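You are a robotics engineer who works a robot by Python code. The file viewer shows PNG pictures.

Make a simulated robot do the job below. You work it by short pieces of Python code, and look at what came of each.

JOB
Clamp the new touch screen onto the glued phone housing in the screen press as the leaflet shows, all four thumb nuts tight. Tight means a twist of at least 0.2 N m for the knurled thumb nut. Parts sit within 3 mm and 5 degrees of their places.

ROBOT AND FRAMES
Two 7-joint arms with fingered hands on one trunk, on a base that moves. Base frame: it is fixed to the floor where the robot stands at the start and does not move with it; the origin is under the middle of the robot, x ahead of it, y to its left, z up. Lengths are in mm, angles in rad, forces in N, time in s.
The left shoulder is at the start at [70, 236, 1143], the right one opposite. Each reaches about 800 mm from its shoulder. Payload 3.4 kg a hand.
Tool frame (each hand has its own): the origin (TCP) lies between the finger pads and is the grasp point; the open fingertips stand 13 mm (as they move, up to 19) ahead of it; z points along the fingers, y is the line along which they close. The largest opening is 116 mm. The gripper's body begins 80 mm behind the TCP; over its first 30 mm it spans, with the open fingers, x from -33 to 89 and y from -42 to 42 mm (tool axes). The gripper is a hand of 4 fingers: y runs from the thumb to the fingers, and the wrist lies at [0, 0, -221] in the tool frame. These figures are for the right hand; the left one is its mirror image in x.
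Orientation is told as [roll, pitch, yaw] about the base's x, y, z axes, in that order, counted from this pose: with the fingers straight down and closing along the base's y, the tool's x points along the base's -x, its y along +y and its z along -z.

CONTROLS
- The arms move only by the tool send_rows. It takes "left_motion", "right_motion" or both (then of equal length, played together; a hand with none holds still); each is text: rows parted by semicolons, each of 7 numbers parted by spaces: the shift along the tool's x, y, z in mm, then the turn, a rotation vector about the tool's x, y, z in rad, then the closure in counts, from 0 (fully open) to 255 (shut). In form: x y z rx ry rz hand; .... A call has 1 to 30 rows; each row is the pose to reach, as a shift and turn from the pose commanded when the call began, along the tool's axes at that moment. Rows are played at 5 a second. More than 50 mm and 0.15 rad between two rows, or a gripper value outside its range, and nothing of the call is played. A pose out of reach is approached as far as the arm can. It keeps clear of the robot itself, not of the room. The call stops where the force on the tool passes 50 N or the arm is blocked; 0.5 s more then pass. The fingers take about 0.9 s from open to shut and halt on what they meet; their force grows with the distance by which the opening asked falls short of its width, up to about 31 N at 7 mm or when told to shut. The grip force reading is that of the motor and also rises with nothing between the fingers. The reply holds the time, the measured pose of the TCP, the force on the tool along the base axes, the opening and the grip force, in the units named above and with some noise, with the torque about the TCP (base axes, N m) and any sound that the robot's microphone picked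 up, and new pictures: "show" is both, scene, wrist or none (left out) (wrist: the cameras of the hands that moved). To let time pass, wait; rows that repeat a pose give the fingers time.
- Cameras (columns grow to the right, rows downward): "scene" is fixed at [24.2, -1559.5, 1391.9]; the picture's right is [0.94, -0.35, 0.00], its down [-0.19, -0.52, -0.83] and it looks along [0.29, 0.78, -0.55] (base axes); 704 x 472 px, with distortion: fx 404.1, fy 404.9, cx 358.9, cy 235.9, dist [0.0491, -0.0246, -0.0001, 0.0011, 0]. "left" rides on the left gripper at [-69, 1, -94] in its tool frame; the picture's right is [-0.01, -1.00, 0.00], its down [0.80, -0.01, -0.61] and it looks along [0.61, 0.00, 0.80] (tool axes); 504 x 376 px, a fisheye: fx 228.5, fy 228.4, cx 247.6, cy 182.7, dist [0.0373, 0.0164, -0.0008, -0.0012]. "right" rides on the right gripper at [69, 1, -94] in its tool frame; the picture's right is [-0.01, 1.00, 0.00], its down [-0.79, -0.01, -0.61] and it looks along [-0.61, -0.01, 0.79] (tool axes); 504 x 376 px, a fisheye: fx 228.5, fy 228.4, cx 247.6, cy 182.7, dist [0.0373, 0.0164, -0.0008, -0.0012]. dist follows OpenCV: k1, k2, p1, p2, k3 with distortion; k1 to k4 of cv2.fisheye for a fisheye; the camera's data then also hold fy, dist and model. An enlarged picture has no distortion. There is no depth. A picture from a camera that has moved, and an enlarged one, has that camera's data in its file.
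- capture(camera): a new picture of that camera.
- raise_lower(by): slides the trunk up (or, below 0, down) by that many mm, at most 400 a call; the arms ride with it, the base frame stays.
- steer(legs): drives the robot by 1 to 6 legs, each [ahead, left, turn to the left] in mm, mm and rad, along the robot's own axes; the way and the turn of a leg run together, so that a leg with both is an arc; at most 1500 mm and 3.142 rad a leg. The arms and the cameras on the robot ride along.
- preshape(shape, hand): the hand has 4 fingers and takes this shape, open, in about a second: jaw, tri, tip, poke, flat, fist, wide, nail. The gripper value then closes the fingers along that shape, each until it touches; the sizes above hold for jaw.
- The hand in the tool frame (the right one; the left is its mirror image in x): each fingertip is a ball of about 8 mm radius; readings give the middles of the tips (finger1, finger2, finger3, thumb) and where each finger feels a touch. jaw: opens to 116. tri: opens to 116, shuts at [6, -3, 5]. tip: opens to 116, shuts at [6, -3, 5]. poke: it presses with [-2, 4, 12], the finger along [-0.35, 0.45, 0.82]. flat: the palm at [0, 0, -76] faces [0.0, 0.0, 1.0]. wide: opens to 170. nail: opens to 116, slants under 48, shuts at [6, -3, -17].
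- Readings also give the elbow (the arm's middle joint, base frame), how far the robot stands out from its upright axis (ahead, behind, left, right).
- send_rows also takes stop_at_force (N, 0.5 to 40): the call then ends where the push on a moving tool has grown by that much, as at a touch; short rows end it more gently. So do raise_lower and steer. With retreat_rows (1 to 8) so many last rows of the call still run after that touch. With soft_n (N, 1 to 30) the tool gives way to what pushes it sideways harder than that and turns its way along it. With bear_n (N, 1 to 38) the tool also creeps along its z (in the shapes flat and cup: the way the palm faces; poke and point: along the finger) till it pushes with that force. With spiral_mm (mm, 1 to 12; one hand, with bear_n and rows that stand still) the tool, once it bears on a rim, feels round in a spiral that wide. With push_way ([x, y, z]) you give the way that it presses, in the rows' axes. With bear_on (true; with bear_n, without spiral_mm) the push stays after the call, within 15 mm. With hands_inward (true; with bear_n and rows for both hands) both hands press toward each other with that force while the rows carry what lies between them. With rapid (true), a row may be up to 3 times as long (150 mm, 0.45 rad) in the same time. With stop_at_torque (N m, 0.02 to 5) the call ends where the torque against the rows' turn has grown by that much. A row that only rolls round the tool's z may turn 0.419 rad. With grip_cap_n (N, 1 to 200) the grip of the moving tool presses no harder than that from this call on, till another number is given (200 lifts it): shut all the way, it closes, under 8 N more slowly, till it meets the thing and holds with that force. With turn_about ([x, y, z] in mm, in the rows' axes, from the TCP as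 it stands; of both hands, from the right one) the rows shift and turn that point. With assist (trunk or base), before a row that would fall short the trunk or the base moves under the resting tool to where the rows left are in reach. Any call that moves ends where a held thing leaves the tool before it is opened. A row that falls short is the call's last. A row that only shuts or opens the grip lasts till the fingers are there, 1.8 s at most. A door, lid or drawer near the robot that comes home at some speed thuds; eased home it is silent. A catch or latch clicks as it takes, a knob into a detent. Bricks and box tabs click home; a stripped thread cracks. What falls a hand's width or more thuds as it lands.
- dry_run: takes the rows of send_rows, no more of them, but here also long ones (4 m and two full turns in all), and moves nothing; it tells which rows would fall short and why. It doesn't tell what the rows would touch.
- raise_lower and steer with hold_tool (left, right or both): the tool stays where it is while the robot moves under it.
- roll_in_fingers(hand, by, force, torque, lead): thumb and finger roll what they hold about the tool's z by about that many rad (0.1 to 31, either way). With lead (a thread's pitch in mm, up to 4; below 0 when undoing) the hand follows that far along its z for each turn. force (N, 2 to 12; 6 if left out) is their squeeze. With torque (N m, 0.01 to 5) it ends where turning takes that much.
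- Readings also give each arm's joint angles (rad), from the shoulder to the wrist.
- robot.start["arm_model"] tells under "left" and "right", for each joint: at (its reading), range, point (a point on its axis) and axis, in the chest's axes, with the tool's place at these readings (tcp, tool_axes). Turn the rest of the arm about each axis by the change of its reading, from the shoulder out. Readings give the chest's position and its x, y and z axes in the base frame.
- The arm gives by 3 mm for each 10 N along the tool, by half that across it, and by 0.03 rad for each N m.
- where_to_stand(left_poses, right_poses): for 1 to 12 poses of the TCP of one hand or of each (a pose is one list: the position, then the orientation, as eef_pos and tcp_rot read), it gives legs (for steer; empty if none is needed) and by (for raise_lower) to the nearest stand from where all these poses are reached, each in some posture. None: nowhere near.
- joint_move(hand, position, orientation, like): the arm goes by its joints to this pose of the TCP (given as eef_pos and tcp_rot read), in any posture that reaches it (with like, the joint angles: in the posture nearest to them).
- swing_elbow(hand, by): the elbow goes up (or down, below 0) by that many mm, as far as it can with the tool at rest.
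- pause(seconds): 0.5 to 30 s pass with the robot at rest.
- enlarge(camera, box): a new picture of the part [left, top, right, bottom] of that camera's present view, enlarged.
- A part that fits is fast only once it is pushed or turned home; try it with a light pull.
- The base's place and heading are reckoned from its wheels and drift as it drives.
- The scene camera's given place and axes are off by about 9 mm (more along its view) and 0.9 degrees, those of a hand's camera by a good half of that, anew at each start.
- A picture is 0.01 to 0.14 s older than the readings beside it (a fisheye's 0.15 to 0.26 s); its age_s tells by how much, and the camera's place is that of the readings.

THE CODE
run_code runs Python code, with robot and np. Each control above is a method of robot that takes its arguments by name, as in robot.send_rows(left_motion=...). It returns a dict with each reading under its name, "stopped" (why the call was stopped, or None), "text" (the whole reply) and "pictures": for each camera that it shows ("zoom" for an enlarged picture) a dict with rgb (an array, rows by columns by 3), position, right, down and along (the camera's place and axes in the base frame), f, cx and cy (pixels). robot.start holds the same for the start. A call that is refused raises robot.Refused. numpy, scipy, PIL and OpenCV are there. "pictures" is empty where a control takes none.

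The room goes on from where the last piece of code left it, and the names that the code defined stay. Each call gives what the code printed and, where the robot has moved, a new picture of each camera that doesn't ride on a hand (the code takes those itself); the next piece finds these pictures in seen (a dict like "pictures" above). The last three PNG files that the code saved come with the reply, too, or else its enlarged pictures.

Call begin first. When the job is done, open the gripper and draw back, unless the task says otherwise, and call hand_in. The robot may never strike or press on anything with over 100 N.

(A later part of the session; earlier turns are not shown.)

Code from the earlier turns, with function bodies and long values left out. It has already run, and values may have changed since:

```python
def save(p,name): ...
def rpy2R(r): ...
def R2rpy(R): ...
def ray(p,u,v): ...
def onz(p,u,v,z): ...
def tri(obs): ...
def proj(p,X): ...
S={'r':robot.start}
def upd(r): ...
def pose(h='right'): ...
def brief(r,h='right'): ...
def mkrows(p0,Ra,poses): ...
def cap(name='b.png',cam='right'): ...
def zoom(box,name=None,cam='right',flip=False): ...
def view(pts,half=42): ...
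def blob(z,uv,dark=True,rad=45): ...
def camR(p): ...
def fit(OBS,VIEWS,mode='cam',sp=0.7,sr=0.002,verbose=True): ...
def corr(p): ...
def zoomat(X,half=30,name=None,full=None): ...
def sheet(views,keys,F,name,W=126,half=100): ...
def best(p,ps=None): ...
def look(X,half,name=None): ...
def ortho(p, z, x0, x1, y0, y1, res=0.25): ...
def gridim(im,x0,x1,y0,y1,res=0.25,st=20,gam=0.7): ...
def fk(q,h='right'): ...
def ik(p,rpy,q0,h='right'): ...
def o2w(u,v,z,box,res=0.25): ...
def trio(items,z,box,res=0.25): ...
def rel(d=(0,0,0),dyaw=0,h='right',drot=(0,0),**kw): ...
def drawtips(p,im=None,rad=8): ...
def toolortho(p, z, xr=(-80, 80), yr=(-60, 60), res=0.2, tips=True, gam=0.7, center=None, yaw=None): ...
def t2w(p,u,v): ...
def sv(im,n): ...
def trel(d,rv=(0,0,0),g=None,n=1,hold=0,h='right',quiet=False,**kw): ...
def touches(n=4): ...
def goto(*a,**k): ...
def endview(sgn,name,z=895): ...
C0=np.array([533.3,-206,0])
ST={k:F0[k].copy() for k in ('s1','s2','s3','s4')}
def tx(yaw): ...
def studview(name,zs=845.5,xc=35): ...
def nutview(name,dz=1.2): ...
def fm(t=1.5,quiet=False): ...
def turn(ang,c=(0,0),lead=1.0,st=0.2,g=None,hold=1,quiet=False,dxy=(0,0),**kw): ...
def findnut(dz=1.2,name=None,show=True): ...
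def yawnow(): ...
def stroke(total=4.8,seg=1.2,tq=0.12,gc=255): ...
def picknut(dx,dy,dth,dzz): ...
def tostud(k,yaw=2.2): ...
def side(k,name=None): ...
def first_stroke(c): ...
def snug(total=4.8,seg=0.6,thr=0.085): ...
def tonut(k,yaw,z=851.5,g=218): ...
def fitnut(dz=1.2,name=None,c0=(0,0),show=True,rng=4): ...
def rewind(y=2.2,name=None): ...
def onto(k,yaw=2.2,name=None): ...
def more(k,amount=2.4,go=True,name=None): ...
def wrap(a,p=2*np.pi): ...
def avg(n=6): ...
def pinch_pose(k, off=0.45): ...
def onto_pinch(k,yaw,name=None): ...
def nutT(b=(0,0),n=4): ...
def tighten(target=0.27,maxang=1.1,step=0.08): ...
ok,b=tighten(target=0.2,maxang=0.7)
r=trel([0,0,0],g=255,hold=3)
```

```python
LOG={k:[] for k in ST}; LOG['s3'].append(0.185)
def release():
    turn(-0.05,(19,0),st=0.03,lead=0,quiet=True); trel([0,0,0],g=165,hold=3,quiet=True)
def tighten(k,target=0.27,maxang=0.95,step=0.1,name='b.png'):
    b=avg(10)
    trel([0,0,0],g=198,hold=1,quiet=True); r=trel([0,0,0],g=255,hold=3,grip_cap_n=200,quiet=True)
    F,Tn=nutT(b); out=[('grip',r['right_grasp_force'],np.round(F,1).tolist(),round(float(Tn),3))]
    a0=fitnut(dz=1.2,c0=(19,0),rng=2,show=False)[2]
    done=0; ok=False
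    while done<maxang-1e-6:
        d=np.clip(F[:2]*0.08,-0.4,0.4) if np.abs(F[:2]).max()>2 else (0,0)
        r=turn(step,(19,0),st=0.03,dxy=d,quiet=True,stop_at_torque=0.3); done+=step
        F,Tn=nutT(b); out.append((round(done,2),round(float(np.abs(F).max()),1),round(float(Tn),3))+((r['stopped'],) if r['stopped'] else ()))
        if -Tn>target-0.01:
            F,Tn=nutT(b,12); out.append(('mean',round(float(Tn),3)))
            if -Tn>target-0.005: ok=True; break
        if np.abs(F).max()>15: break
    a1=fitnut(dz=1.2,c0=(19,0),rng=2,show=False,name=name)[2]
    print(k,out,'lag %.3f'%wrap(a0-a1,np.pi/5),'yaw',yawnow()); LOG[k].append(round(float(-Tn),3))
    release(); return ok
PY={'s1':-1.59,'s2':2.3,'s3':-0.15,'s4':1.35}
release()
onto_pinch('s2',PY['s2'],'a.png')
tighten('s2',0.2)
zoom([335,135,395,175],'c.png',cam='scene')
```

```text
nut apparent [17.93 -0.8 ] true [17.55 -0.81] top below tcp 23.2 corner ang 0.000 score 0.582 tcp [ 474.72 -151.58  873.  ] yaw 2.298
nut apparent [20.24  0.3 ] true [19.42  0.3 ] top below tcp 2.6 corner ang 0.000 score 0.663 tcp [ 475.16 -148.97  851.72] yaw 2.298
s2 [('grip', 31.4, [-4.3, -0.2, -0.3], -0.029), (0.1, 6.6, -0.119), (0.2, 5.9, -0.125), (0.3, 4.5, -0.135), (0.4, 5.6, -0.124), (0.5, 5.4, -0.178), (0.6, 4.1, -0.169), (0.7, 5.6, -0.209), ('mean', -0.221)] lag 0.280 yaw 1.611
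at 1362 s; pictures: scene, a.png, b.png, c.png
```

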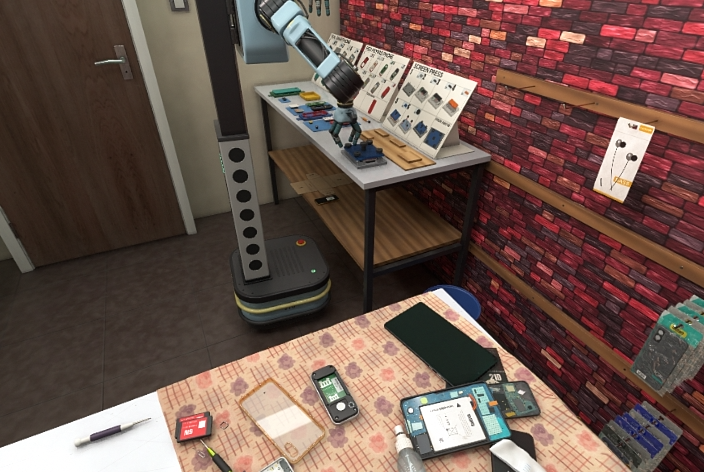

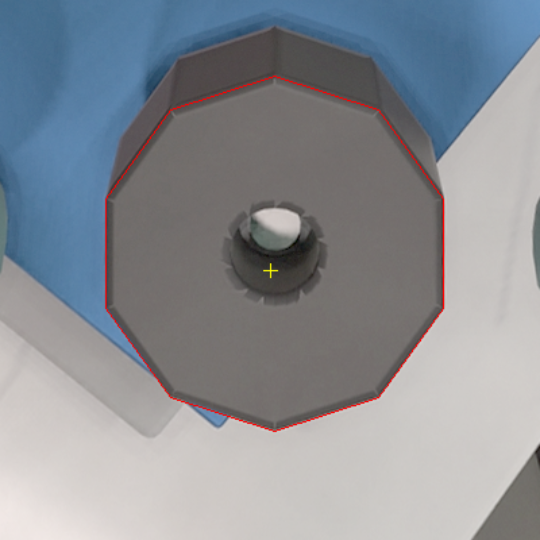

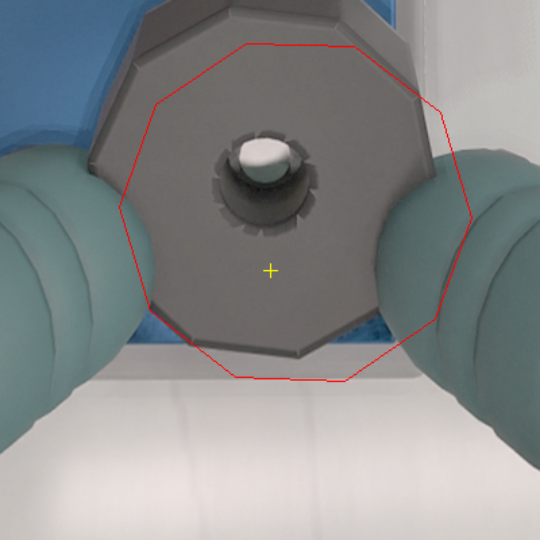

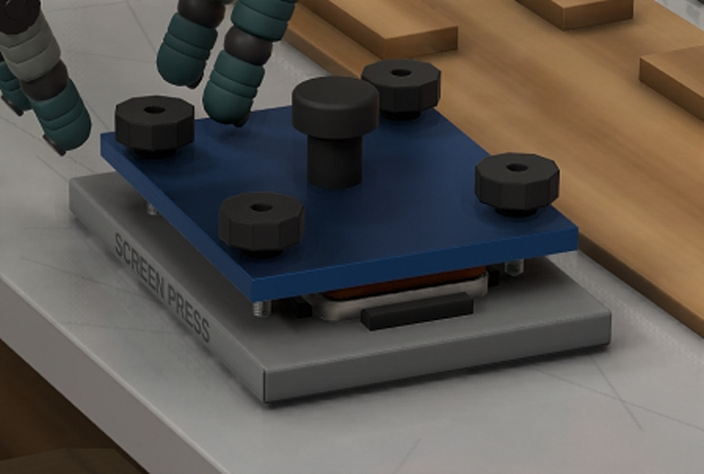

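```python
def centre_pinch(name=None):
    for i in range(2):
        c,top,ang=fitnut(dz=1.2,c0=(19,0),name=name,rng=3)
        top=np.clip(top,-1,3.5); d=np.array([np.clip(c[0]-19,-2,2)*0.8,np.clip(c[1],-2,2)*0.9,(top-1.2)*0.6])
        if np.abs(d).max()<0.45: break
        trel(d,hold=1,quiet=True)
def tighten(k,target=0.27,maxang=0.95,step=0.1,name='b.png'):
    b=avg(10)
    trel([0,0,0],g=198,hold=1,quiet=True); r=trel([0,0,0],g=255,hold=3,grip_cap_n=200,quiet=True)
    F,Tn=nutT(b); out=[('grip',r['right_grasp_force'],np.round(F,1).tolist(),round(float(Tn),3))]
    a0=fitnut(dz=1.2,c0=(19,0),rng=2,show=False)[2]
    done=0; ok=False
    while done<maxang-1e-6:
        d=(0,np.clip(F[1]*0.08,-0.3,0.3)) if abs(F[1])>2 else (0,0)
        r=turn(step,(19,0),st=0.03,dxy=d,quiet=True,stop_at_torque=0.3); done+=step
        F,Tn=nutT(b); out.append((round(done,2),np.round(F[:2],1).tolist(),round(float(Tn),3))+((r['stopped'],) if r['stopped'] else ()))
        if -Tn>target-0.01:
            F,Tn=nutT(b,12); out.append(('mean',round(float(Tn),3)))
            if -Tn>target-0.005: ok=True; break
        if np.abs(F).max()>12: break
    c,top,a1=fitnut(dz=1.2,c0=(19,0),rng=4,show=False,name=name)
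    print(k,out,'lag %.3f'%wrap(a0-a1,np.pi/5),'nut at',c,'yaw',yawnow()); LOG[k].append(round(float(-Tn),3))
    release(); return ok
onto_pinch('s1',PY['s1']); centre_pinch()
tighten('s1',0.2,name='a.png')
onto_pinch('s4',PY['s4']); centre_pinch()
tighten('s4',0.2,name='b.png')
zoom([335,135,395,175],'c.png',cam='scene')
```

```text
nut apparent [20.05  0.04] true [19.54  0.04] top below tcp 23.5 corner ang -0.095 score 0.681 tcp [ 491.47 -272.94  873.42] yaw -1.586
nut apparent [20.15 -0.6 ] true [19.78 -0.62] top below tcp 1.8 corner ang -0.005 score 0.681 tcp [ 494.1  -272.83  851.93] yaw -1.495
nut apparent [20.21 -0.62] true [19.77 -0.63] top below tcp 1.9 corner ang -0.000 score 0.679 tcp [ 494.04 -272.88  851.93] yaw -1.495
nut apparent [18.95  1.19] true [18.97  1.19] top below tcp 1.2 corner ang -0.009 score 0.692 tcp [ 491.2 -271.4  850.8] yaw -1.495
s1 [('grip', 30.9, [-0.5, -1.7, 0.1], 0.007), (0.1, [-1.2, -2.3], -0.009), (0.2, [-2.5, -0.7], -0.039), (0.3, [-0.9, -0.5], -0.051), (0.4, [-1.0, -0.5], -0.026), (0.5, [0.9, 0.4], -0.019), (0.6, [-1.2, 0.2], -0.043), (0.7, [-0.1, 2.5], -0.056), (0.8, [0.7, 1.5], -0.055), (0.9, [-0.8, 0.2], -0.07), (1.0, [-0.2, 0.4], -0.091)] lag 0.063 nut at [18.55 -0.54] yaw -2.493
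nut apparent [20.81  0.2 ] true [21.07  0.2 ] top below tcp 22.0 corner ang 0.304 score 0.548 tcp [ 578.76 -138.06  872.39] yaw 1.348
nut apparent [19.49  0.31] true [18.68  0.29] top below tcp 2.5 corner ang -0.008 score 0.550 tcp [ 584.59 -143.2   852.13] yaw 1.043
nut apparent [19.57  0.37] true [18.86  0.35] top below tcp 2.4 corner ang -0.000 score 0.548 tcp [ 584.66 -143.21  852.13] yaw 1.043
nut apparent [19.11 -0.8 ] true [18.74 -0.82] top below tcp 1.8 corner ang 0.000 score 0.528 tcp [ 583.72 -142.89  851.48] yaw 1.043
s4 [('grip', 11.6, [-0.2, -0.5, 0.1], 0.019), (0.1, [2.5, 2.0], -0.037), (0.2, [1.0, 2.1], -0.049), (0.3, [2.8, 1.5], -0.018), (0.4, [3.6, 1.4], -0.035), (0.5, [1.2, 2.2], -0.056), (0.6, [2.4, 3.1], -0.049), (0.7, [1.7, 0.8], -0.049), (0.8, [2.5, 1.2], -0.045), (0.9, [2.1, 0.9], -0.089), (1.0, [2.7, 0.3], -0.073)] lag 0.036 nut at [18.65 -0.79] yaw 0.048
at 1495 s; pictures: scene, a.png, b.png, c.png
```

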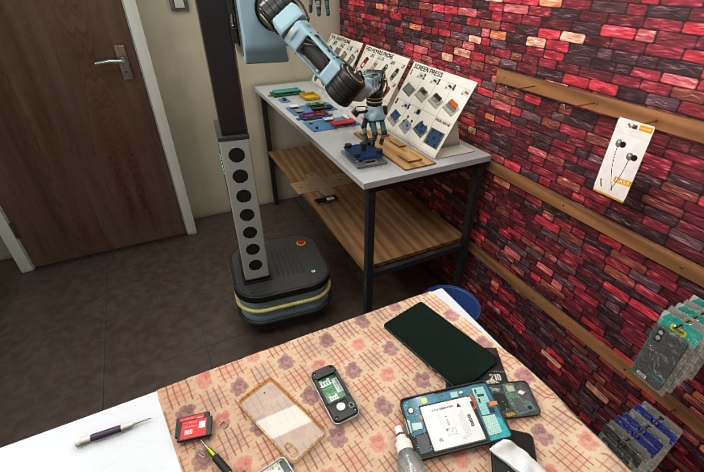

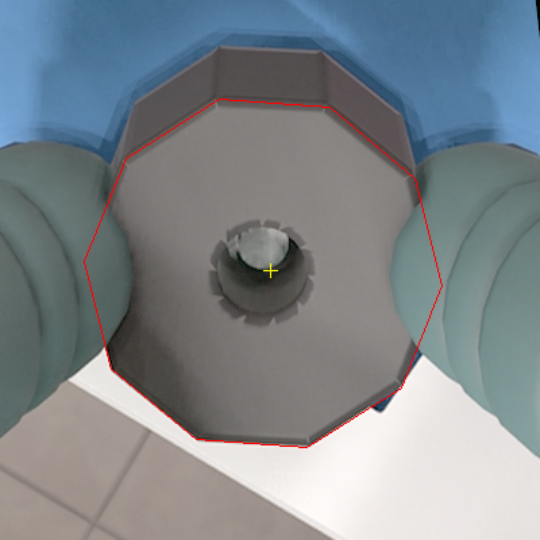

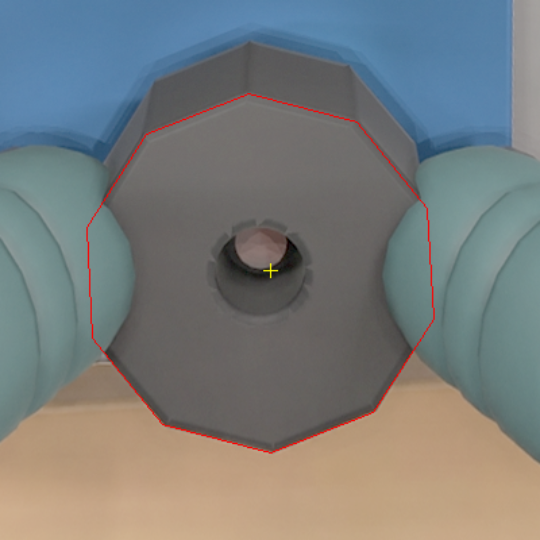

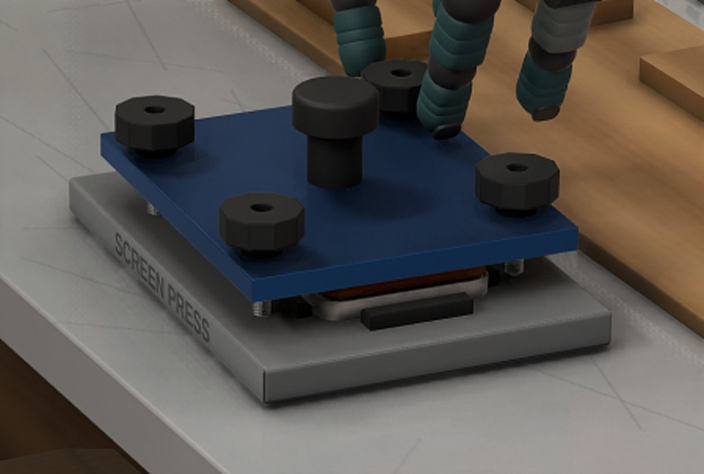

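```python
def regrip(k):
    turn(-(PY[k]-yawnow()),(19,0),st=0.12,lead=0,quiet=True)
    c,top,ang=fitnut(dz=1.2,c0=(19,0),rng=4,show=False)
    if abs(ang)>0.03: turn(ang,(19,0),st=0.1,lead=0,quiet=True)
    centre_pinch()
def bring(k,target,go=True,maxstrokes=4,name='b.png'):
    if go: onto_pinch(k,PY[k]); centre_pinch()
    else: regrip(k)
    for i in range(maxstrokes):
        if tighten(k,target,name=name): return True
        if i<maxstrokes-1: regrip(k)
    return False
print(bring('s4',0.2,go=False,maxstrokes=2,name='a.png'))
print(bring('s1',0.2,maxstrokes=2,name='b.png'))
zoom([335,135,395,175],'c.png',cam='scene'); print(LOG)
```

```text
nut apparent [19.49 -0.86] true [19.41 -0.86] top below tcp 1.3 corner ang -0.004 score 0.614 tcp [ 577.44 -140.5   851.39] yaw 1.385
nut apparent [18.99  0.36] true [18.85  0.36] top below tcp 1.4 corner ang -0.004 score 0.623 tcp [ 577.96 -141.25  851.23] yaw 1.385
s4 [('grip', 30.5, [-1.0, -0.3, -0.0], -0.1), (0.1, [0.1, 1.4], -0.011), (0.2, [1.8, 0.3], -0.091), (0.3, [2.7, -0.2], -0.114), (0.4, [-0.8, 2.3], -0.142), (0.5, [0.1, 0.6], -0.135), (0.6, [2.4, 3.0], -0.046), (0.7, [2.7, 2.3], -0.155), (0.8, [0.6, 0.5], -0.164), (0.9, [1.5, 1.8], -0.18), (1.0, [1.7, 0.4], -0.182)] lag 0.034 nut at [18.24 -0.34] yaw 0.396
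nut apparent [19.27  0.95] true [19.14  0.95] top below tcp 1.4 corner ang -0.000 score 0.634 tcp [ 575.45 -140.27  850.94] yaw 1.619
nut apparent [19.33 -0.4 ] true [19.43 -0.4 ] top below tcp 1.0 corner ang -0.000 score 0.640 tcp [ 573.91 -139.29  850.52] yaw 1.619
s4 [('grip', 30.9, [0.1, -2.8, 0.1], 0.131), (0.1, [-1.5, 0.1], -0.042), (0.2, [1.3, 0.5], -0.164), (0.3, [-0.3, 0.6], -0.179), (0.4, [2.1, 1.0], -0.204), ('mean', -0.204)] lag 0.180 nut at [20.44 -0.34] yaw 1.226
True
nut apparent [19.8  -0.59] true [19.61 -0.6 ] top below tcp 22.9 corner ang 0.012 score 0.692 tcp [ 491.62 -273.57  872.75] yaw -1.591
nut apparent [19.17  0.45] true [19.04  0.45] top below tcp 1.4 corner ang -0.000 score 0.704 tcp [ 490.94 -272.17  851.12] yaw -1.6
nut apparent [19.2   0.45] true [19.08  0.45] top below tcp 1.4 corner ang -0.004 score 0.703 tcp [ 490.95 -272.17  851.12] yaw -1.6
s1 [('grip', 18.0, [0.7, -2.0, 0.0], 0.112), (0.1, [0.2, -2.1], -0.046), (0.2, [0.1, 2.1], -0.087), (0.3, [-0.2, 2.0], -0.14), (0.4, [-0.9, -2.0], -0.111), (0.5, [-0.1, 0.3], -0.143), (0.6, [-0.0, 0.7], -0.168), (0.7, [-0.5, -0.4], -0.169), (0.8, [1.1, 1.3], -0.163), (0.9, [1.2, 1.4], -0.207), ('mean', -0.197)] lag 0.173 nut at [19.54  0.12] yaw -2.49
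True
{'s1': [0.091, 0.197], 's2': [0.221], 's3': [0.185], 's4': [0.073, 0.182, 0.204]}
at 1663 s; pictures: scene, a.png, b.png, c.png
```

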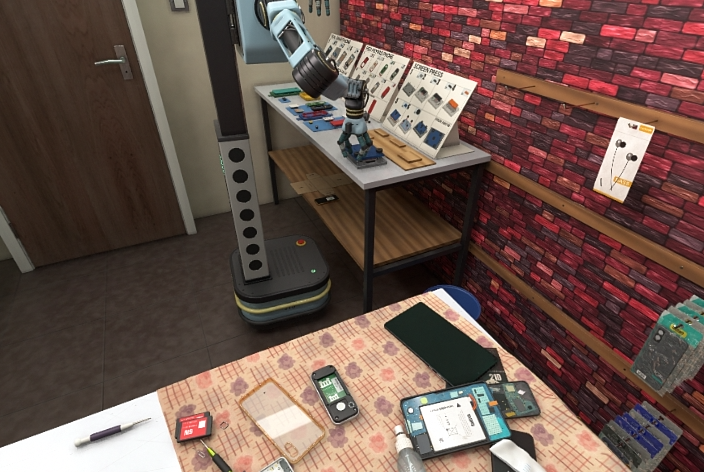

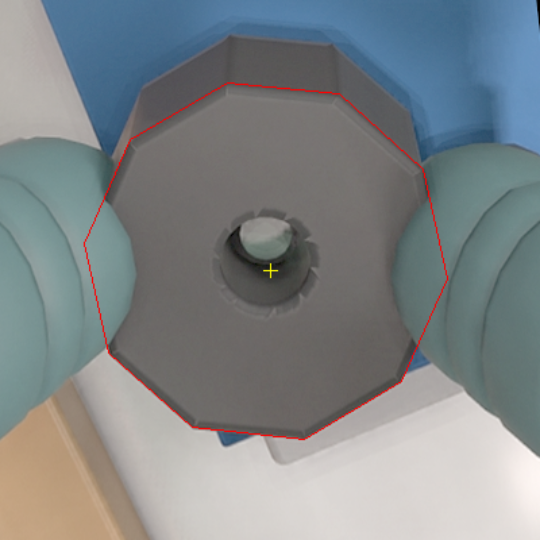

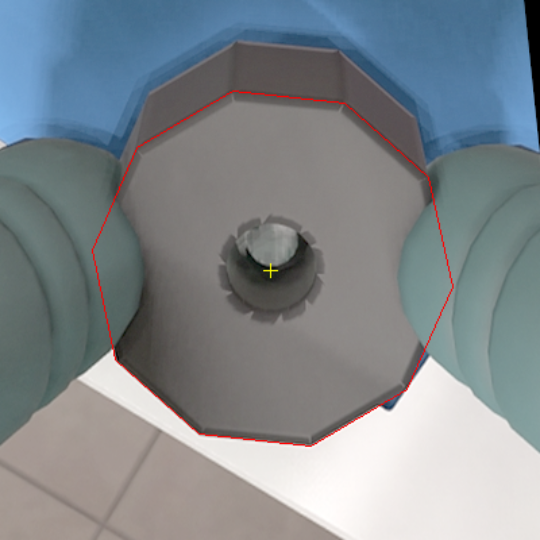

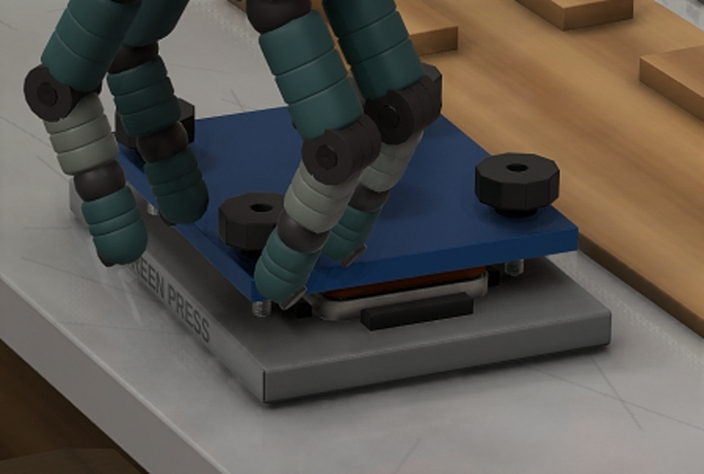

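```python
def regrip(k,back=True):
    if back: turn(-(PY[k]-yawnow()),(19,0),st=0.12,lead=0,quiet=True)
    c,top,ang=fitnut(dz=1.2,c0=(19,0),rng=4,show=False)
    a=wrap(ang+np.pi/10,np.pi/5)
    if abs(a)>0.03: turn(a,(19,0),st=0.1,lead=0,quiet=True)
    centre_pinch()
def onto_pinch(k,yaw,name=None):
    P,_=pose()
    if P[2]<885: trel([0,0,P[2]-893],n=6,quiet=True)
    t=ST[k]+[-0.4,0.5,0]-19*tx(yaw); t[2]=893
    goto(t,[0,0.001,yaw],step=20,g=165,quiet=True)
    trel([0,0,20],n=4,hold=2,quiet=True,stop_at_force=3)
    c,top,ang=fitnut(dz=22.5,c0=(19,0),show=False); ang=wrap(ang+np.pi/10,np.pi/5); top=np.clip(top,21,24)
    upd(robot.send_rows(right_motion='; '.join('%.2f %.2f 0 0 0 %.4f 165'%((c[0]-19)*i/3,c[1]*i/3,ang*i/3) for i in (1,2,3,3)),turn_about=[19.,0,0]))
    r=trel([0,0,top-1.5],n=12,hold=2,stop_at_force=3,quiet=True); assert not r['stopped']
print(bring('s3',0.26,maxstrokes=3,name='a.png'))
print(bring('s2',0.26,maxstrokes=3,name='b.png'))
zoom([335,135,395,175],'c.png',cam='scene'); print(LOG)
```

```text
nut apparent [19.4  -0.44] true [19.1  -0.44] top below tcp 1.7 corner ang 0.310 score 0.437 tcp [ 598.75 -252.29  851.88] yaw -0.178
s3 [('grip', 31.0, [0.4, -1.4, 0.3], 0.114), (0.1, [0.7, -0.3], -0.078), (0.2, [0.8, 0.9], -0.154), (0.3, [1.3, 0.2], -0.164), (0.4, [0.5, 1.8], -0.13), (0.5, [1.3, 2.2], -0.18), (0.6, [1.5, 2.4], -0.191), (0.7, [0.7, 0.7], -0.213), (0.8, [-0.8, 2.2], -0.24), (0.9, [1.7, -0.1], -0.241), (1.0, [1.9, -0.7], -0.238)] lag 0.239 nut at [18.66 -0.91] yaw -1.165
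nut apparent [20.85 -0.74] true [20.14 -0.76] top below tcp 2.4 corner ang -0.299 score 0.464 tcp [ 600.24 -253.95  852.61] yaw -0.255
nut apparent [19.35 -0.34] true [19.01 -0.35] top below tcp 1.8 corner ang -0.298 score 0.452 tcp [ 597.91 -253.71  850.99] yaw -0.255
s3 [('grip', 30.7, [-0.3, -1.6, -0.0], 0.041), (0.1, [-1.1, 0.8], -0.139), (0.2, [1.7, -0.4], -0.237), (0.3, [2.1, -0.9], -0.254), ('mean', -0.245), (0.4, [-0.3, -0.6], -0.263), ('mean', -0.26)] lag 0.157 nut at [18.63 -0.06] yaw -0.645
True
nut apparent [19.61  0.36] true [18.85  0.35] top below tcp 2.5 corner ang -0.313 score 0.638 tcp [ 477.59 -147.2   852.08] yaw 2.139
nut apparent [18.04  0.49] true [18.1   0.49] top below tcp 1.1 corner ang -0.312 score 0.638 tcp [ 477.81 -148.42  851.98] yaw 2.139
s2 [('grip', 31.3, [0.3, -1.2, 0.1], -0.026), (0.1, [1.9, -2.6], -0.17), (0.2, [1.5, -1.7], -0.159), (0.3, [0.5, 0.7], -0.188), (0.4, [-1.0, -2.2], -0.198), (0.5, [-1.7, -0.5], -0.208), (0.6, [0.7, 1.1], -0.221), (0.7, [1.4, 1.2], -0.237), (0.8, [-1.5, -0.5], -0.207), (0.9, [1.1, -0.9], -0.248), (1.0, [2.2, 1.7], -0.274), ('mean', -0.258)] lag 0.073 nut at [20.03 -0.17] yaw 1.142
True
{'s1': [0.091, 0.197], 's2': [0.221, 0.258], 's3': [0.185, 0.238, 0.26], 's4': [0.073, 0.182, 0.204]}
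at 1843 s; pictures: scene, a.png, b.png, c.png
```

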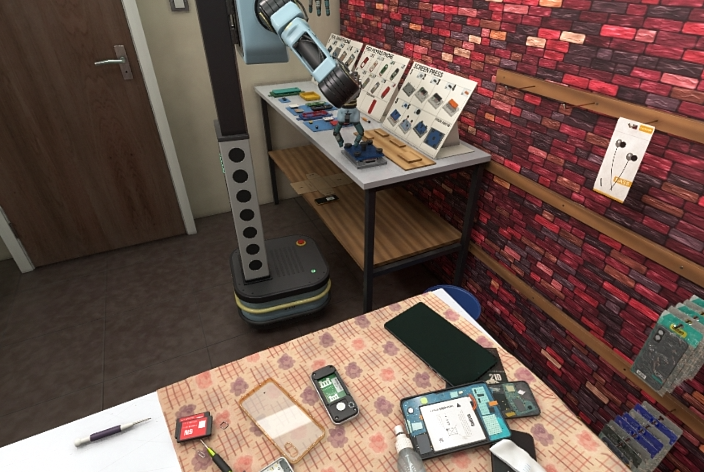

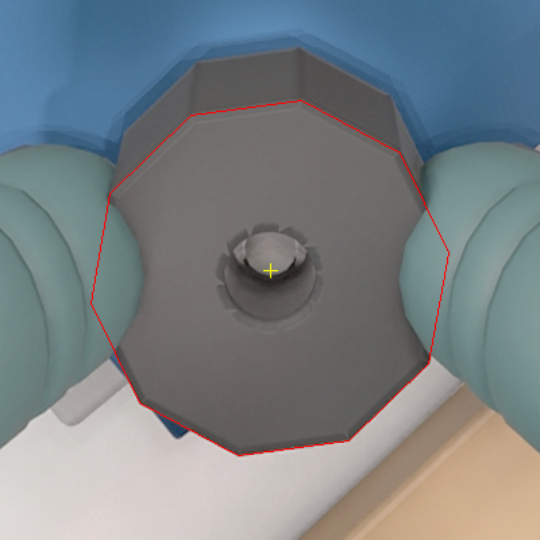

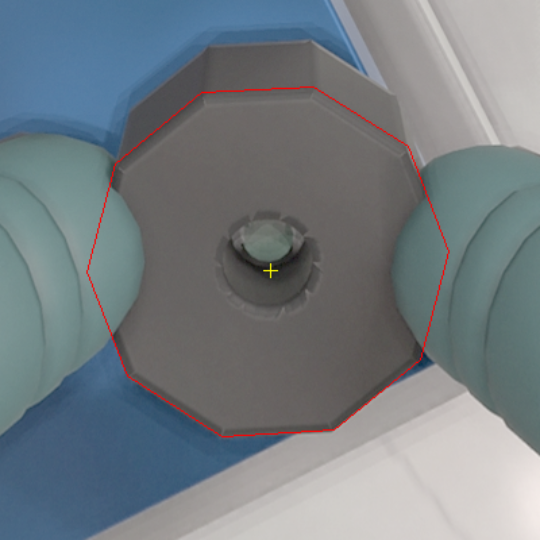

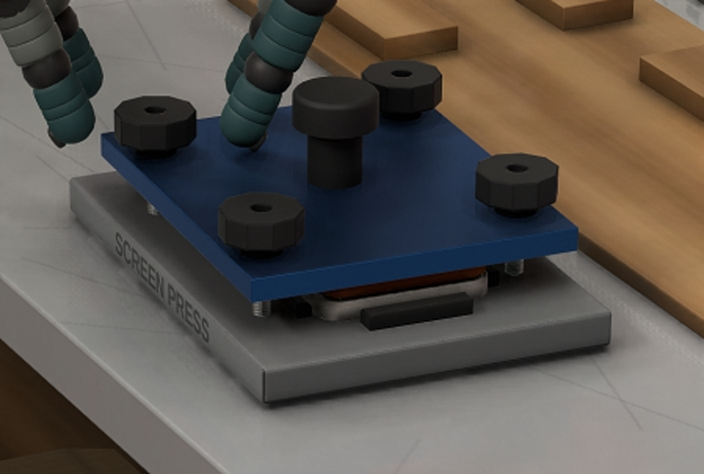

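```python
print(pose()); print(LOG); print(ST, PY)
```

```text
(array([ 494.5, -146.6,  851. ]), array([[-0.37, -0.93, -0.01],
       [-0.93,  0.37,  0.  ],
       [ 0.  ,  0.01, -1.  ]]))
{'s1': [0.091, 0.197], 's2': [0.221, 0.258], 's3': [0.185, 0.238, 0.26], 's4': [0.073, 0.182, 0.204]}
{'s1': array([ 491.9 , -253.41,  845.06]), 's2': array([ 487.56, -163.8 ,  845.22]), 's3': array([ 579.67, -249.07,  845.26]), 's4': array([ 575.31, -159.37,  845.32])} {'s1': -1.59, 's2': 2.3, 's3': -0.15, 's4': 1.35}
at 1843 s; pictures: none, as the robot has not moved
```

```python
print(bring('s4',0.26,go=True,maxstrokes=3,name='a.png')); print(LOG)
```

```text
nut apparent [18.28  0.27] true [18.85  0.28] top below tcp 0.3 corner ang 0.304 score 0.557 tcp [ 583.2  -142.57  850.76] yaw 1.14
nut apparent [19.74  0.54] true [19.48  0.54] top below tcp 1.6 corner ang 0.312 score 0.563 tcp [ 583.31 -143.05  851.87] yaw 1.14
s4 [('grip', 31.4, [0.6, -3.0, 2.0], -0.062), (0.1, [2.3, -0.1], -0.188), (0.2, [1.0, -1.9], -0.217), (0.3, [1.7, -1.8], -0.205), (0.4, [1.6, -0.8], -0.237), (0.5, [2.0, -1.4], -0.23), (0.6, [2.1, -1.2], -0.256), ('mean', -0.271)] lag 0.061 nut at [18.79  0.13] yaw 0.545
True
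{'s1': [0.091, 0.197], 's2': [0.221, 0.258], 's3': [0.185, 0.238, 0.26], 's4': [0.073, 0.182, 0.204, 0.271]}
at 1899 s; pictures: scene, a.png
```

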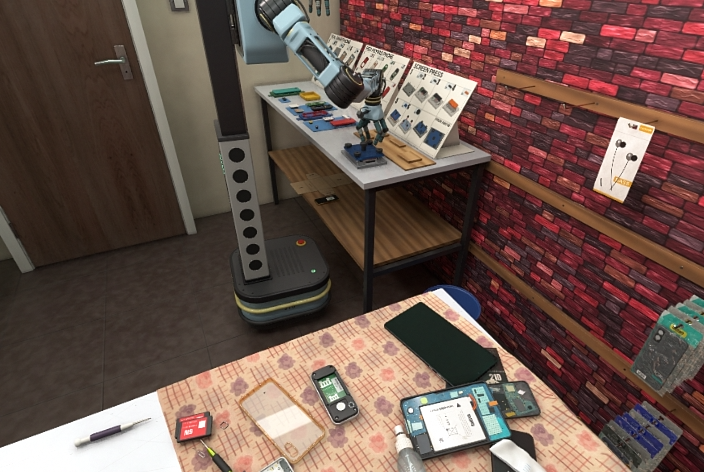

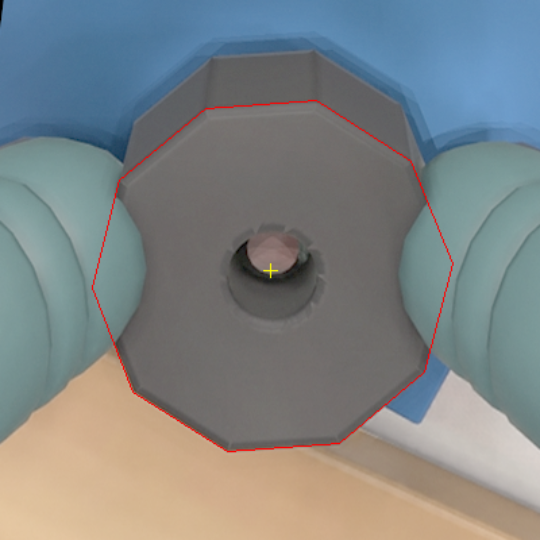

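```python
print(bring('s1',0.26,go=True,maxstrokes=3,name='a.png')); print(LOG)
```

```text
nut apparent [18.77  1.41] true [18.28  1.41] top below tcp 2.0 corner ang -0.313 score 0.593 tcp [ 494.79 -270.21  851.92] yaw -1.315
nut apparent [19.71 -0.15] true [19.84 -0.14] top below tcp 1.0 corner ang -0.313 score 0.597 tcp [ 496.68 -271.46  850.72] yaw -1.315
s1 [('grip', 31.2, [-4.4, -0.6, -0.1], 0.02), (0.1, [-6.9, -2.3], -0.117), (0.2, [-9.4, 0.2], -0.194), (0.3, [-9.2, -0.9], -0.126), (0.4, [-9.9, -1.6], -0.221), (0.5, [-9.4, 0.7], -0.161), (0.6, [-11.8, -1.6], -0.196), (0.7, [-11.1, 0.2], -0.235), (0.8, [-10.0, -0.2], -0.267), ('mean', -0.251), (0.9, [-14.4, -0.9], -0.247)] lag 0.183 nut at [24.49 -0.66] yaw -2.205
nut apparent [19.27 -0.51] true [19.65 -0.49] top below tcp 0.6 corner ang 0.313 score 0.611 tcp [ 496.06 -271.15  850.28] yaw -1.388
nut apparent [19.81 -0.26] true [19.51 -0.27] top below tcp 1.7 corner ang 0.311 score 0.611 tcp [ 495.5  -272.18  852.02] yaw -1.388
s1 [('grip', 31.1, [-0.1, -0.7, -0.4], 0.161), (0.1, [-1.2, -0.2], -0.04), (0.2, [-0.6, -2.3], -0.19), (0.3, [-0.8, -0.5], -0.26), ('mean', -0.277)] lag 0.231 nut at [19.27 -0.53] yaw -1.676
True
{'s1': [0.091, 0.197, 0.247, 0.277], 's2': [0.221, 0.258], 's3': [0.185, 0.238, 0.26], 's4': [0.073, 0.182, 0.204, 0.271]}
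at 2005 s; pictures: scene, a.png
```

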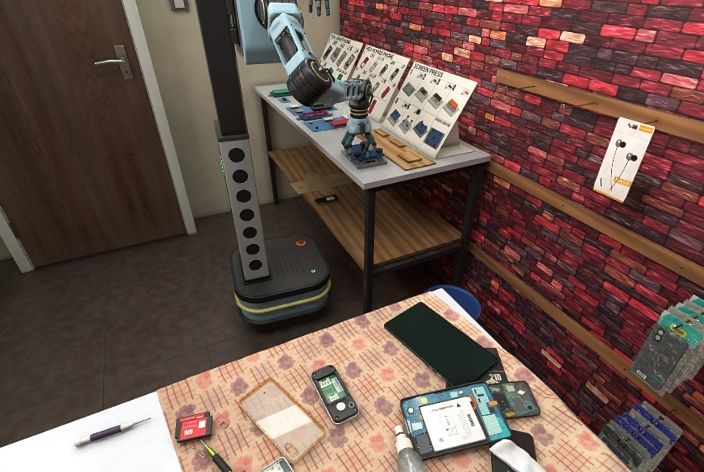

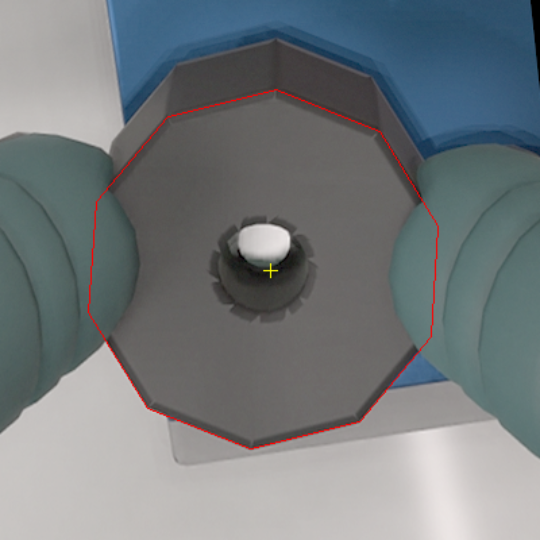

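```python
print(bring('s3',0.265,go=True,maxstrokes=3,name='a.png')); print(LOG)
```

```text
nut apparent [20.49 -1.  ] true [20.46 -1.  ] top below tcp 1.2 corner ang -0.314 score 0.413 tcp [ 599.47 -245.2   850.88] yaw 0.141
nut apparent [18.95  0.09] true [18.42  0.09] top below tcp 2.1 corner ang 0.314 score 0.415 tcp [ 597.23 -246.17  851.68] yaw 0.141
s3 [('grip', 31.2, [1.0, 0.1, 0.1], -0.063), (0.1, [-0.7, -1.0], -0.214), (0.2, [-0.2, -2.1], -0.292), ('mean', -0.265)] lag 0.092 nut at [18.42  0.49] yaw -0.047
True
{'s1': [0.091, 0.197, 0.247, 0.277], 's2': [0.221, 0.258], 's3': [0.185, 0.238, 0.26, 0.265], 's4': [0.073, 0.182, 0.204, 0.271]}
at 2045 s; pictures: scene, a.png
```

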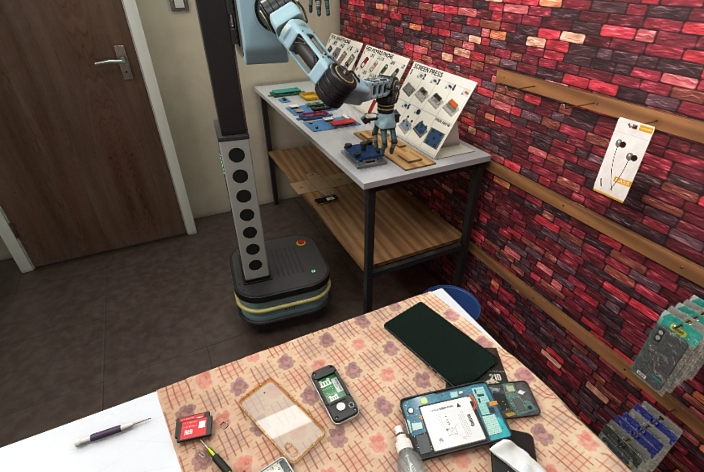

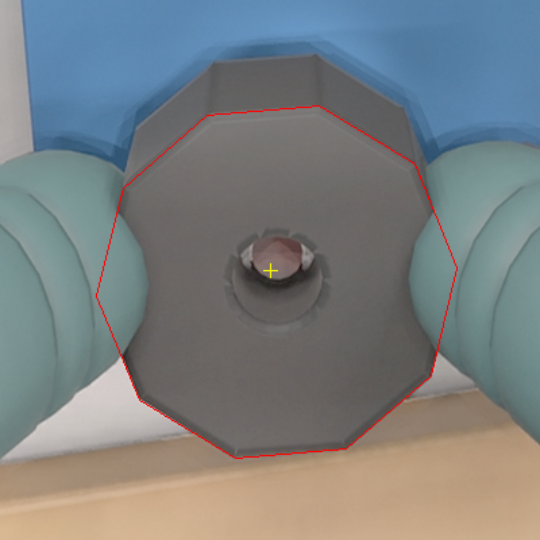

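```python
print(bring('s2',0.265,go=True,maxstrokes=3,name='a.png')); print(LOG)
```

```text
nut apparent [18.55  0.05] true [18.79  0.05] top below tcp 0.8 corner ang 0.313 score 0.646 tcp [ 473.03 -151.53  851.  ] yaw 2.464
s2 [('grip', 31.0, [4.9, -2.4, 0.1], -0.006), (0.1, [5.0, -1.3], -0.049), (0.2, [3.0, -1.5], 0.002), (0.3, [0.9, -1.2], -0.114), (0.4, [1.5, 0.8], -0.194), (0.5, [1.3, -1.3], -0.26), ('mean', -0.21), (0.6, [1.4, 2.1], -0.289), ('mean', -0.27)] lag -0.186 nut at [18.89 -0.09] yaw 1.873
True
{'s1': [0.091, 0.197, 0.247, 0.277], 's2': [0.221, 0.258, 0.27], 's3': [0.185, 0.238, 0.26, 0.265], 's4': [0.073, 0.182, 0.204, 0.271]}
at 2108 s; pictures: scene, a.png
```

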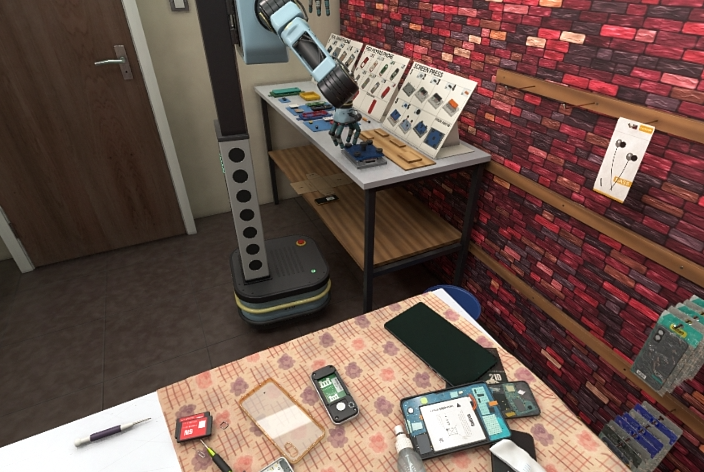

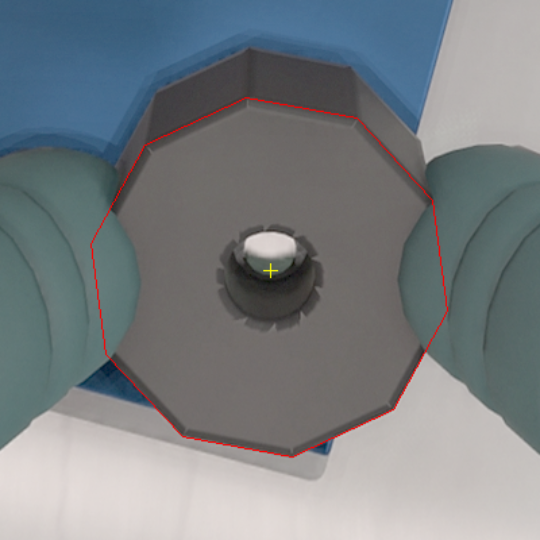

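```python
print(bring('s4',0.255,go=True,maxstrokes=2,name='a.png')); print(LOG)
```

```text
nut apparent [19.99 -0.  ] true [19.49 -0.01] top below tcp 2.0 corner ang 0.314 score 0.575 tcp [ 581.38 -139.83  851.21] yaw 1.254
nut apparent [19.59  0.66] true [19.32  0.66] top below tcp 1.6 corner ang -0.311 score 0.580 tcp [ 581.7  -141.32  851.03] yaw 1.254
s4 [('grip', 30.9, [-0.7, 1.4, 0.1], -0.164), (0.1, [1.9, 1.9], -0.289), ('mean', -0.287)] lag 0.039 nut at [18.53 -0.89] yaw 1.161
True
{'s1': [0.091, 0.197, 0.247, 0.277], 's2': [0.221, 0.258, 0.27], 's3': [0.185, 0.238, 0.26, 0.265], 's4': [0.073, 0.182, 0.204, 0.271, 0.287]}
at 2143 s; pictures: scene, a.png
```

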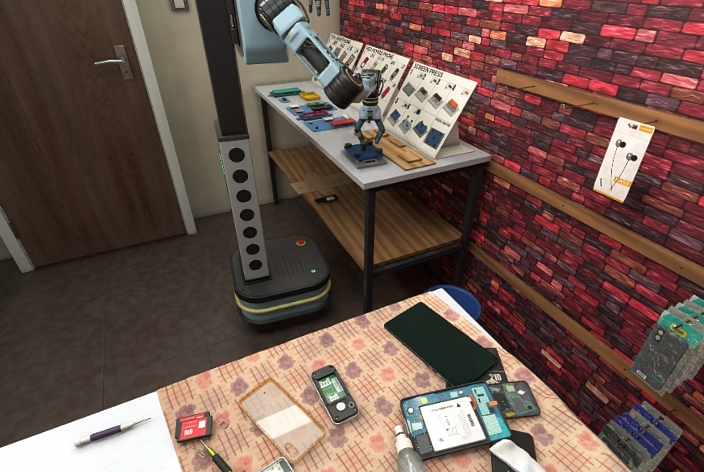

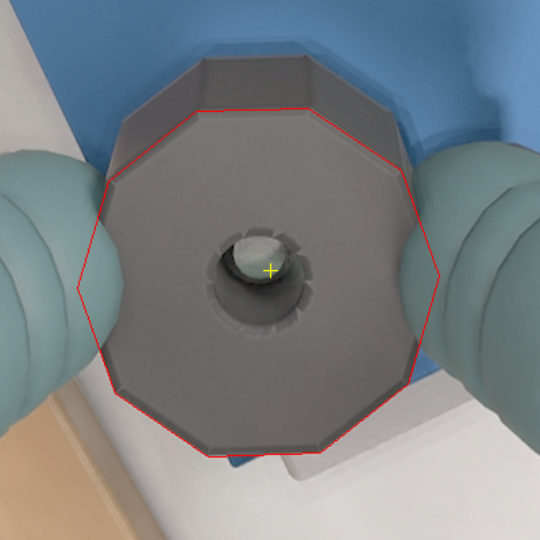

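```python
print(bring('s1',0.255,go=True,maxstrokes=2,name='a.png')); print(LOG)
```

```text
nut apparent [19.95 -0.72] true [19.87 -0.72] top below tcp 1.3 corner ang 0.308 score 0.625 tcp [ 495.51 -271.57  851.46] yaw -1.429
nut apparent [18.72 -0.26] true [18.54 -0.27] top below tcp 1.5 corner ang 0.299 score 0.626 tcp [ 494.68 -270.17  850.96] yaw -1.429
s1 [('grip', 30.6, [-1.0, -0.6, -0.1], 0.155), (0.1, [2.4, -0.1], -0.033), (0.2, [1.6, -0.5], -0.157), (0.3, [-0.3, 0.2], -0.259), ('mean', -0.258)] lag 0.266 nut at [18.27 -0.46] yaw -1.71
True
{'s1': [0.091, 0.197, 0.247, 0.277, 0.258], 's2': [0.221, 0.258, 0.27], 's3': [0.185, 0.238, 0.26, 0.265], 's4': [0.073, 0.182, 0.204, 0.271, 0.287]}
at 2190 s; pictures: scene, a.png
```

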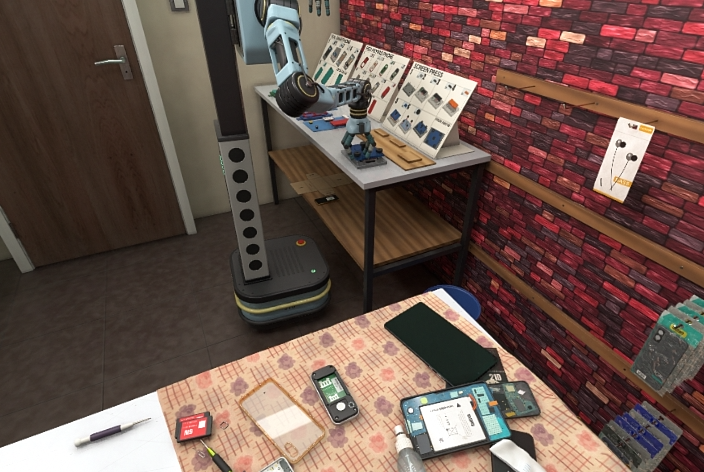

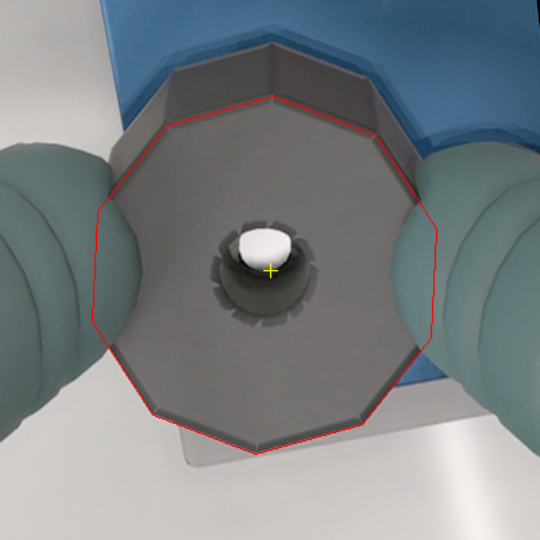

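```python
r=trel([0,0,-60],n=8,quiet=True); print(r['stopped'], pose()[0])
r=trel([0,0,-50],n=5,g=0,hold=4,quiet=True); print(r['stopped'], pose()[0])
goto([530,-250,985],[0,0,-1.57],g=0,step=20)
print(pose())
from PIL import Image
r=robot.capture(camera='right'); im=r['pictures']['right']['rgb']; Image.fromarray(im).resize((1008,752),Image.LANCZOS).save('a.png')
zoom([335,135,395,175],'c.png',cam='scene')
```

```text
None [ 488.5 -270.9  912.2]
None [ 490.5 -271.8  961.8]
t 2195.8 stop None pos [528.5, -248.5, 985.3] rot [0.001, 0.002, -1.576] F [-0.1, 1.0, 0.8] T [0.0, -0.05, -0.01] gap 114.4 gf 0.0
    right joints allow a turn about the tool's z of: [2.269, -4.014]
(array([ 528.5, -248.5,  985.3]), array([[ 0.01,  1.  ,  0.  ],
       [ 1.  , -0.01,  0.  ],
       [ 0.  ,  0.  , -1.  ]]))
at 2196 s; pictures: scene, a.png, c.png
```

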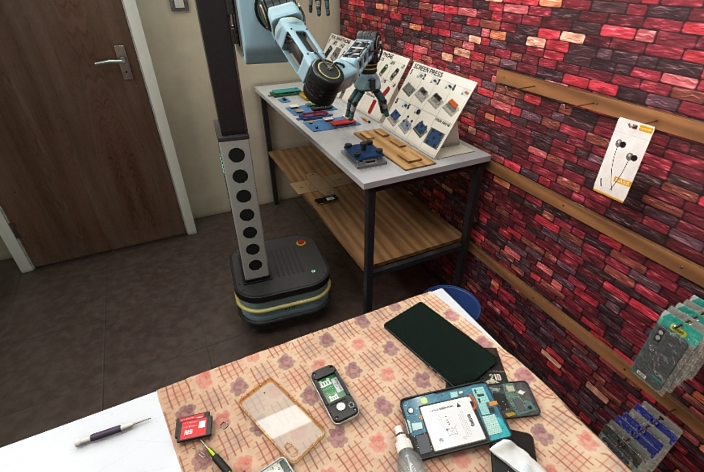

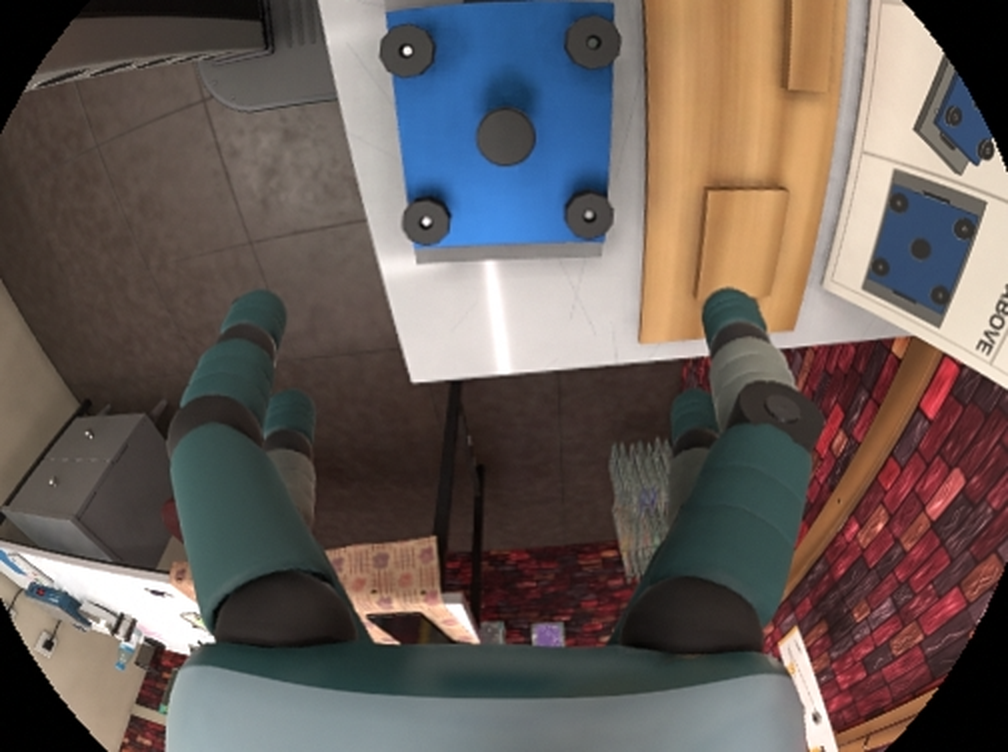

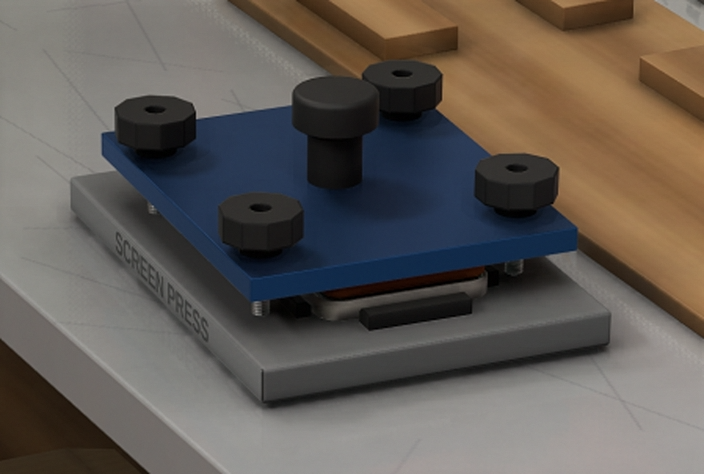

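```python
goto([470,-330,1060],[0,0,-0.6],g=0,step=20)
r=robot.pause(seconds=3); print(r['stopped'], r.get('sound'))
zoom([380,55,485,160],'b.png',cam='scene')
zoom([335,135,395,175],'c.png',cam='scene')
print(r['text'][:900])
```

```text
t 2198.3 stop None pos [471.6, -331.5, 1060.5] rot [0.002, 0.003, -0.597] F [-0.4, 0.6, -0.1] T [0.01, -0.01, 0.02] gap 114.4 gf 0.2
    right joints allow a turn about the tool's z of: [0.0, 0.0]
None None
time_s: 2201.3
left_eef_pos: [513.1, 279.0, 1250.7]
left_tcp_rot: [0.003, 0.0, 0.002]
left_force: [0.5, -0.1, 0.5]
left_mean force: [-0.05, -0.18, 0.03]
left_torque: [-0.02, -0.01, -0.03]
left_finger_gap: 116.0
left_grasp_force: 0.1
left_shape: jaw
left_fingertips: [[-19.2, 65.6, 4.9], [19.3, 66.0, 4.6], [19.4, -66.2, 5.1], [-19.0, -65.7, 5.2]]
left_joint angles: [2.232, 1.319, -1.634, 2.196, -1.079, 1.932, -0.609]
left_elbow: [331.9, 492.9, 1354.3]
right_eef_pos: [471.5, -331.5, 1060.5]
right_tcp_rot: [0.002, 0.003, -0.597]
right_force: [-0.3, 0.1, 1.3]
right_mean force: [0.09, 0.05, 0.16]
right_torque: [0.01, -0.01, 0.02]
right_finger_gap: 114.4
right_grasp_force: 0.1
right_shape: tip
right_fingertips: [[19.2, 65.9, 4.2], [-18.9, 66.0, 5.2], [-18.8, -65.9, 4.4], [18.8, -65.7, 4.2]]
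right_joint angles: [-0.597, 1.157, 0.637, 2.515, 1.37, -1.841, -0.295]
right_elbow: [225.4, -493.0, 1204
at 2201 s; pictures: scene, b.png, c.png
```

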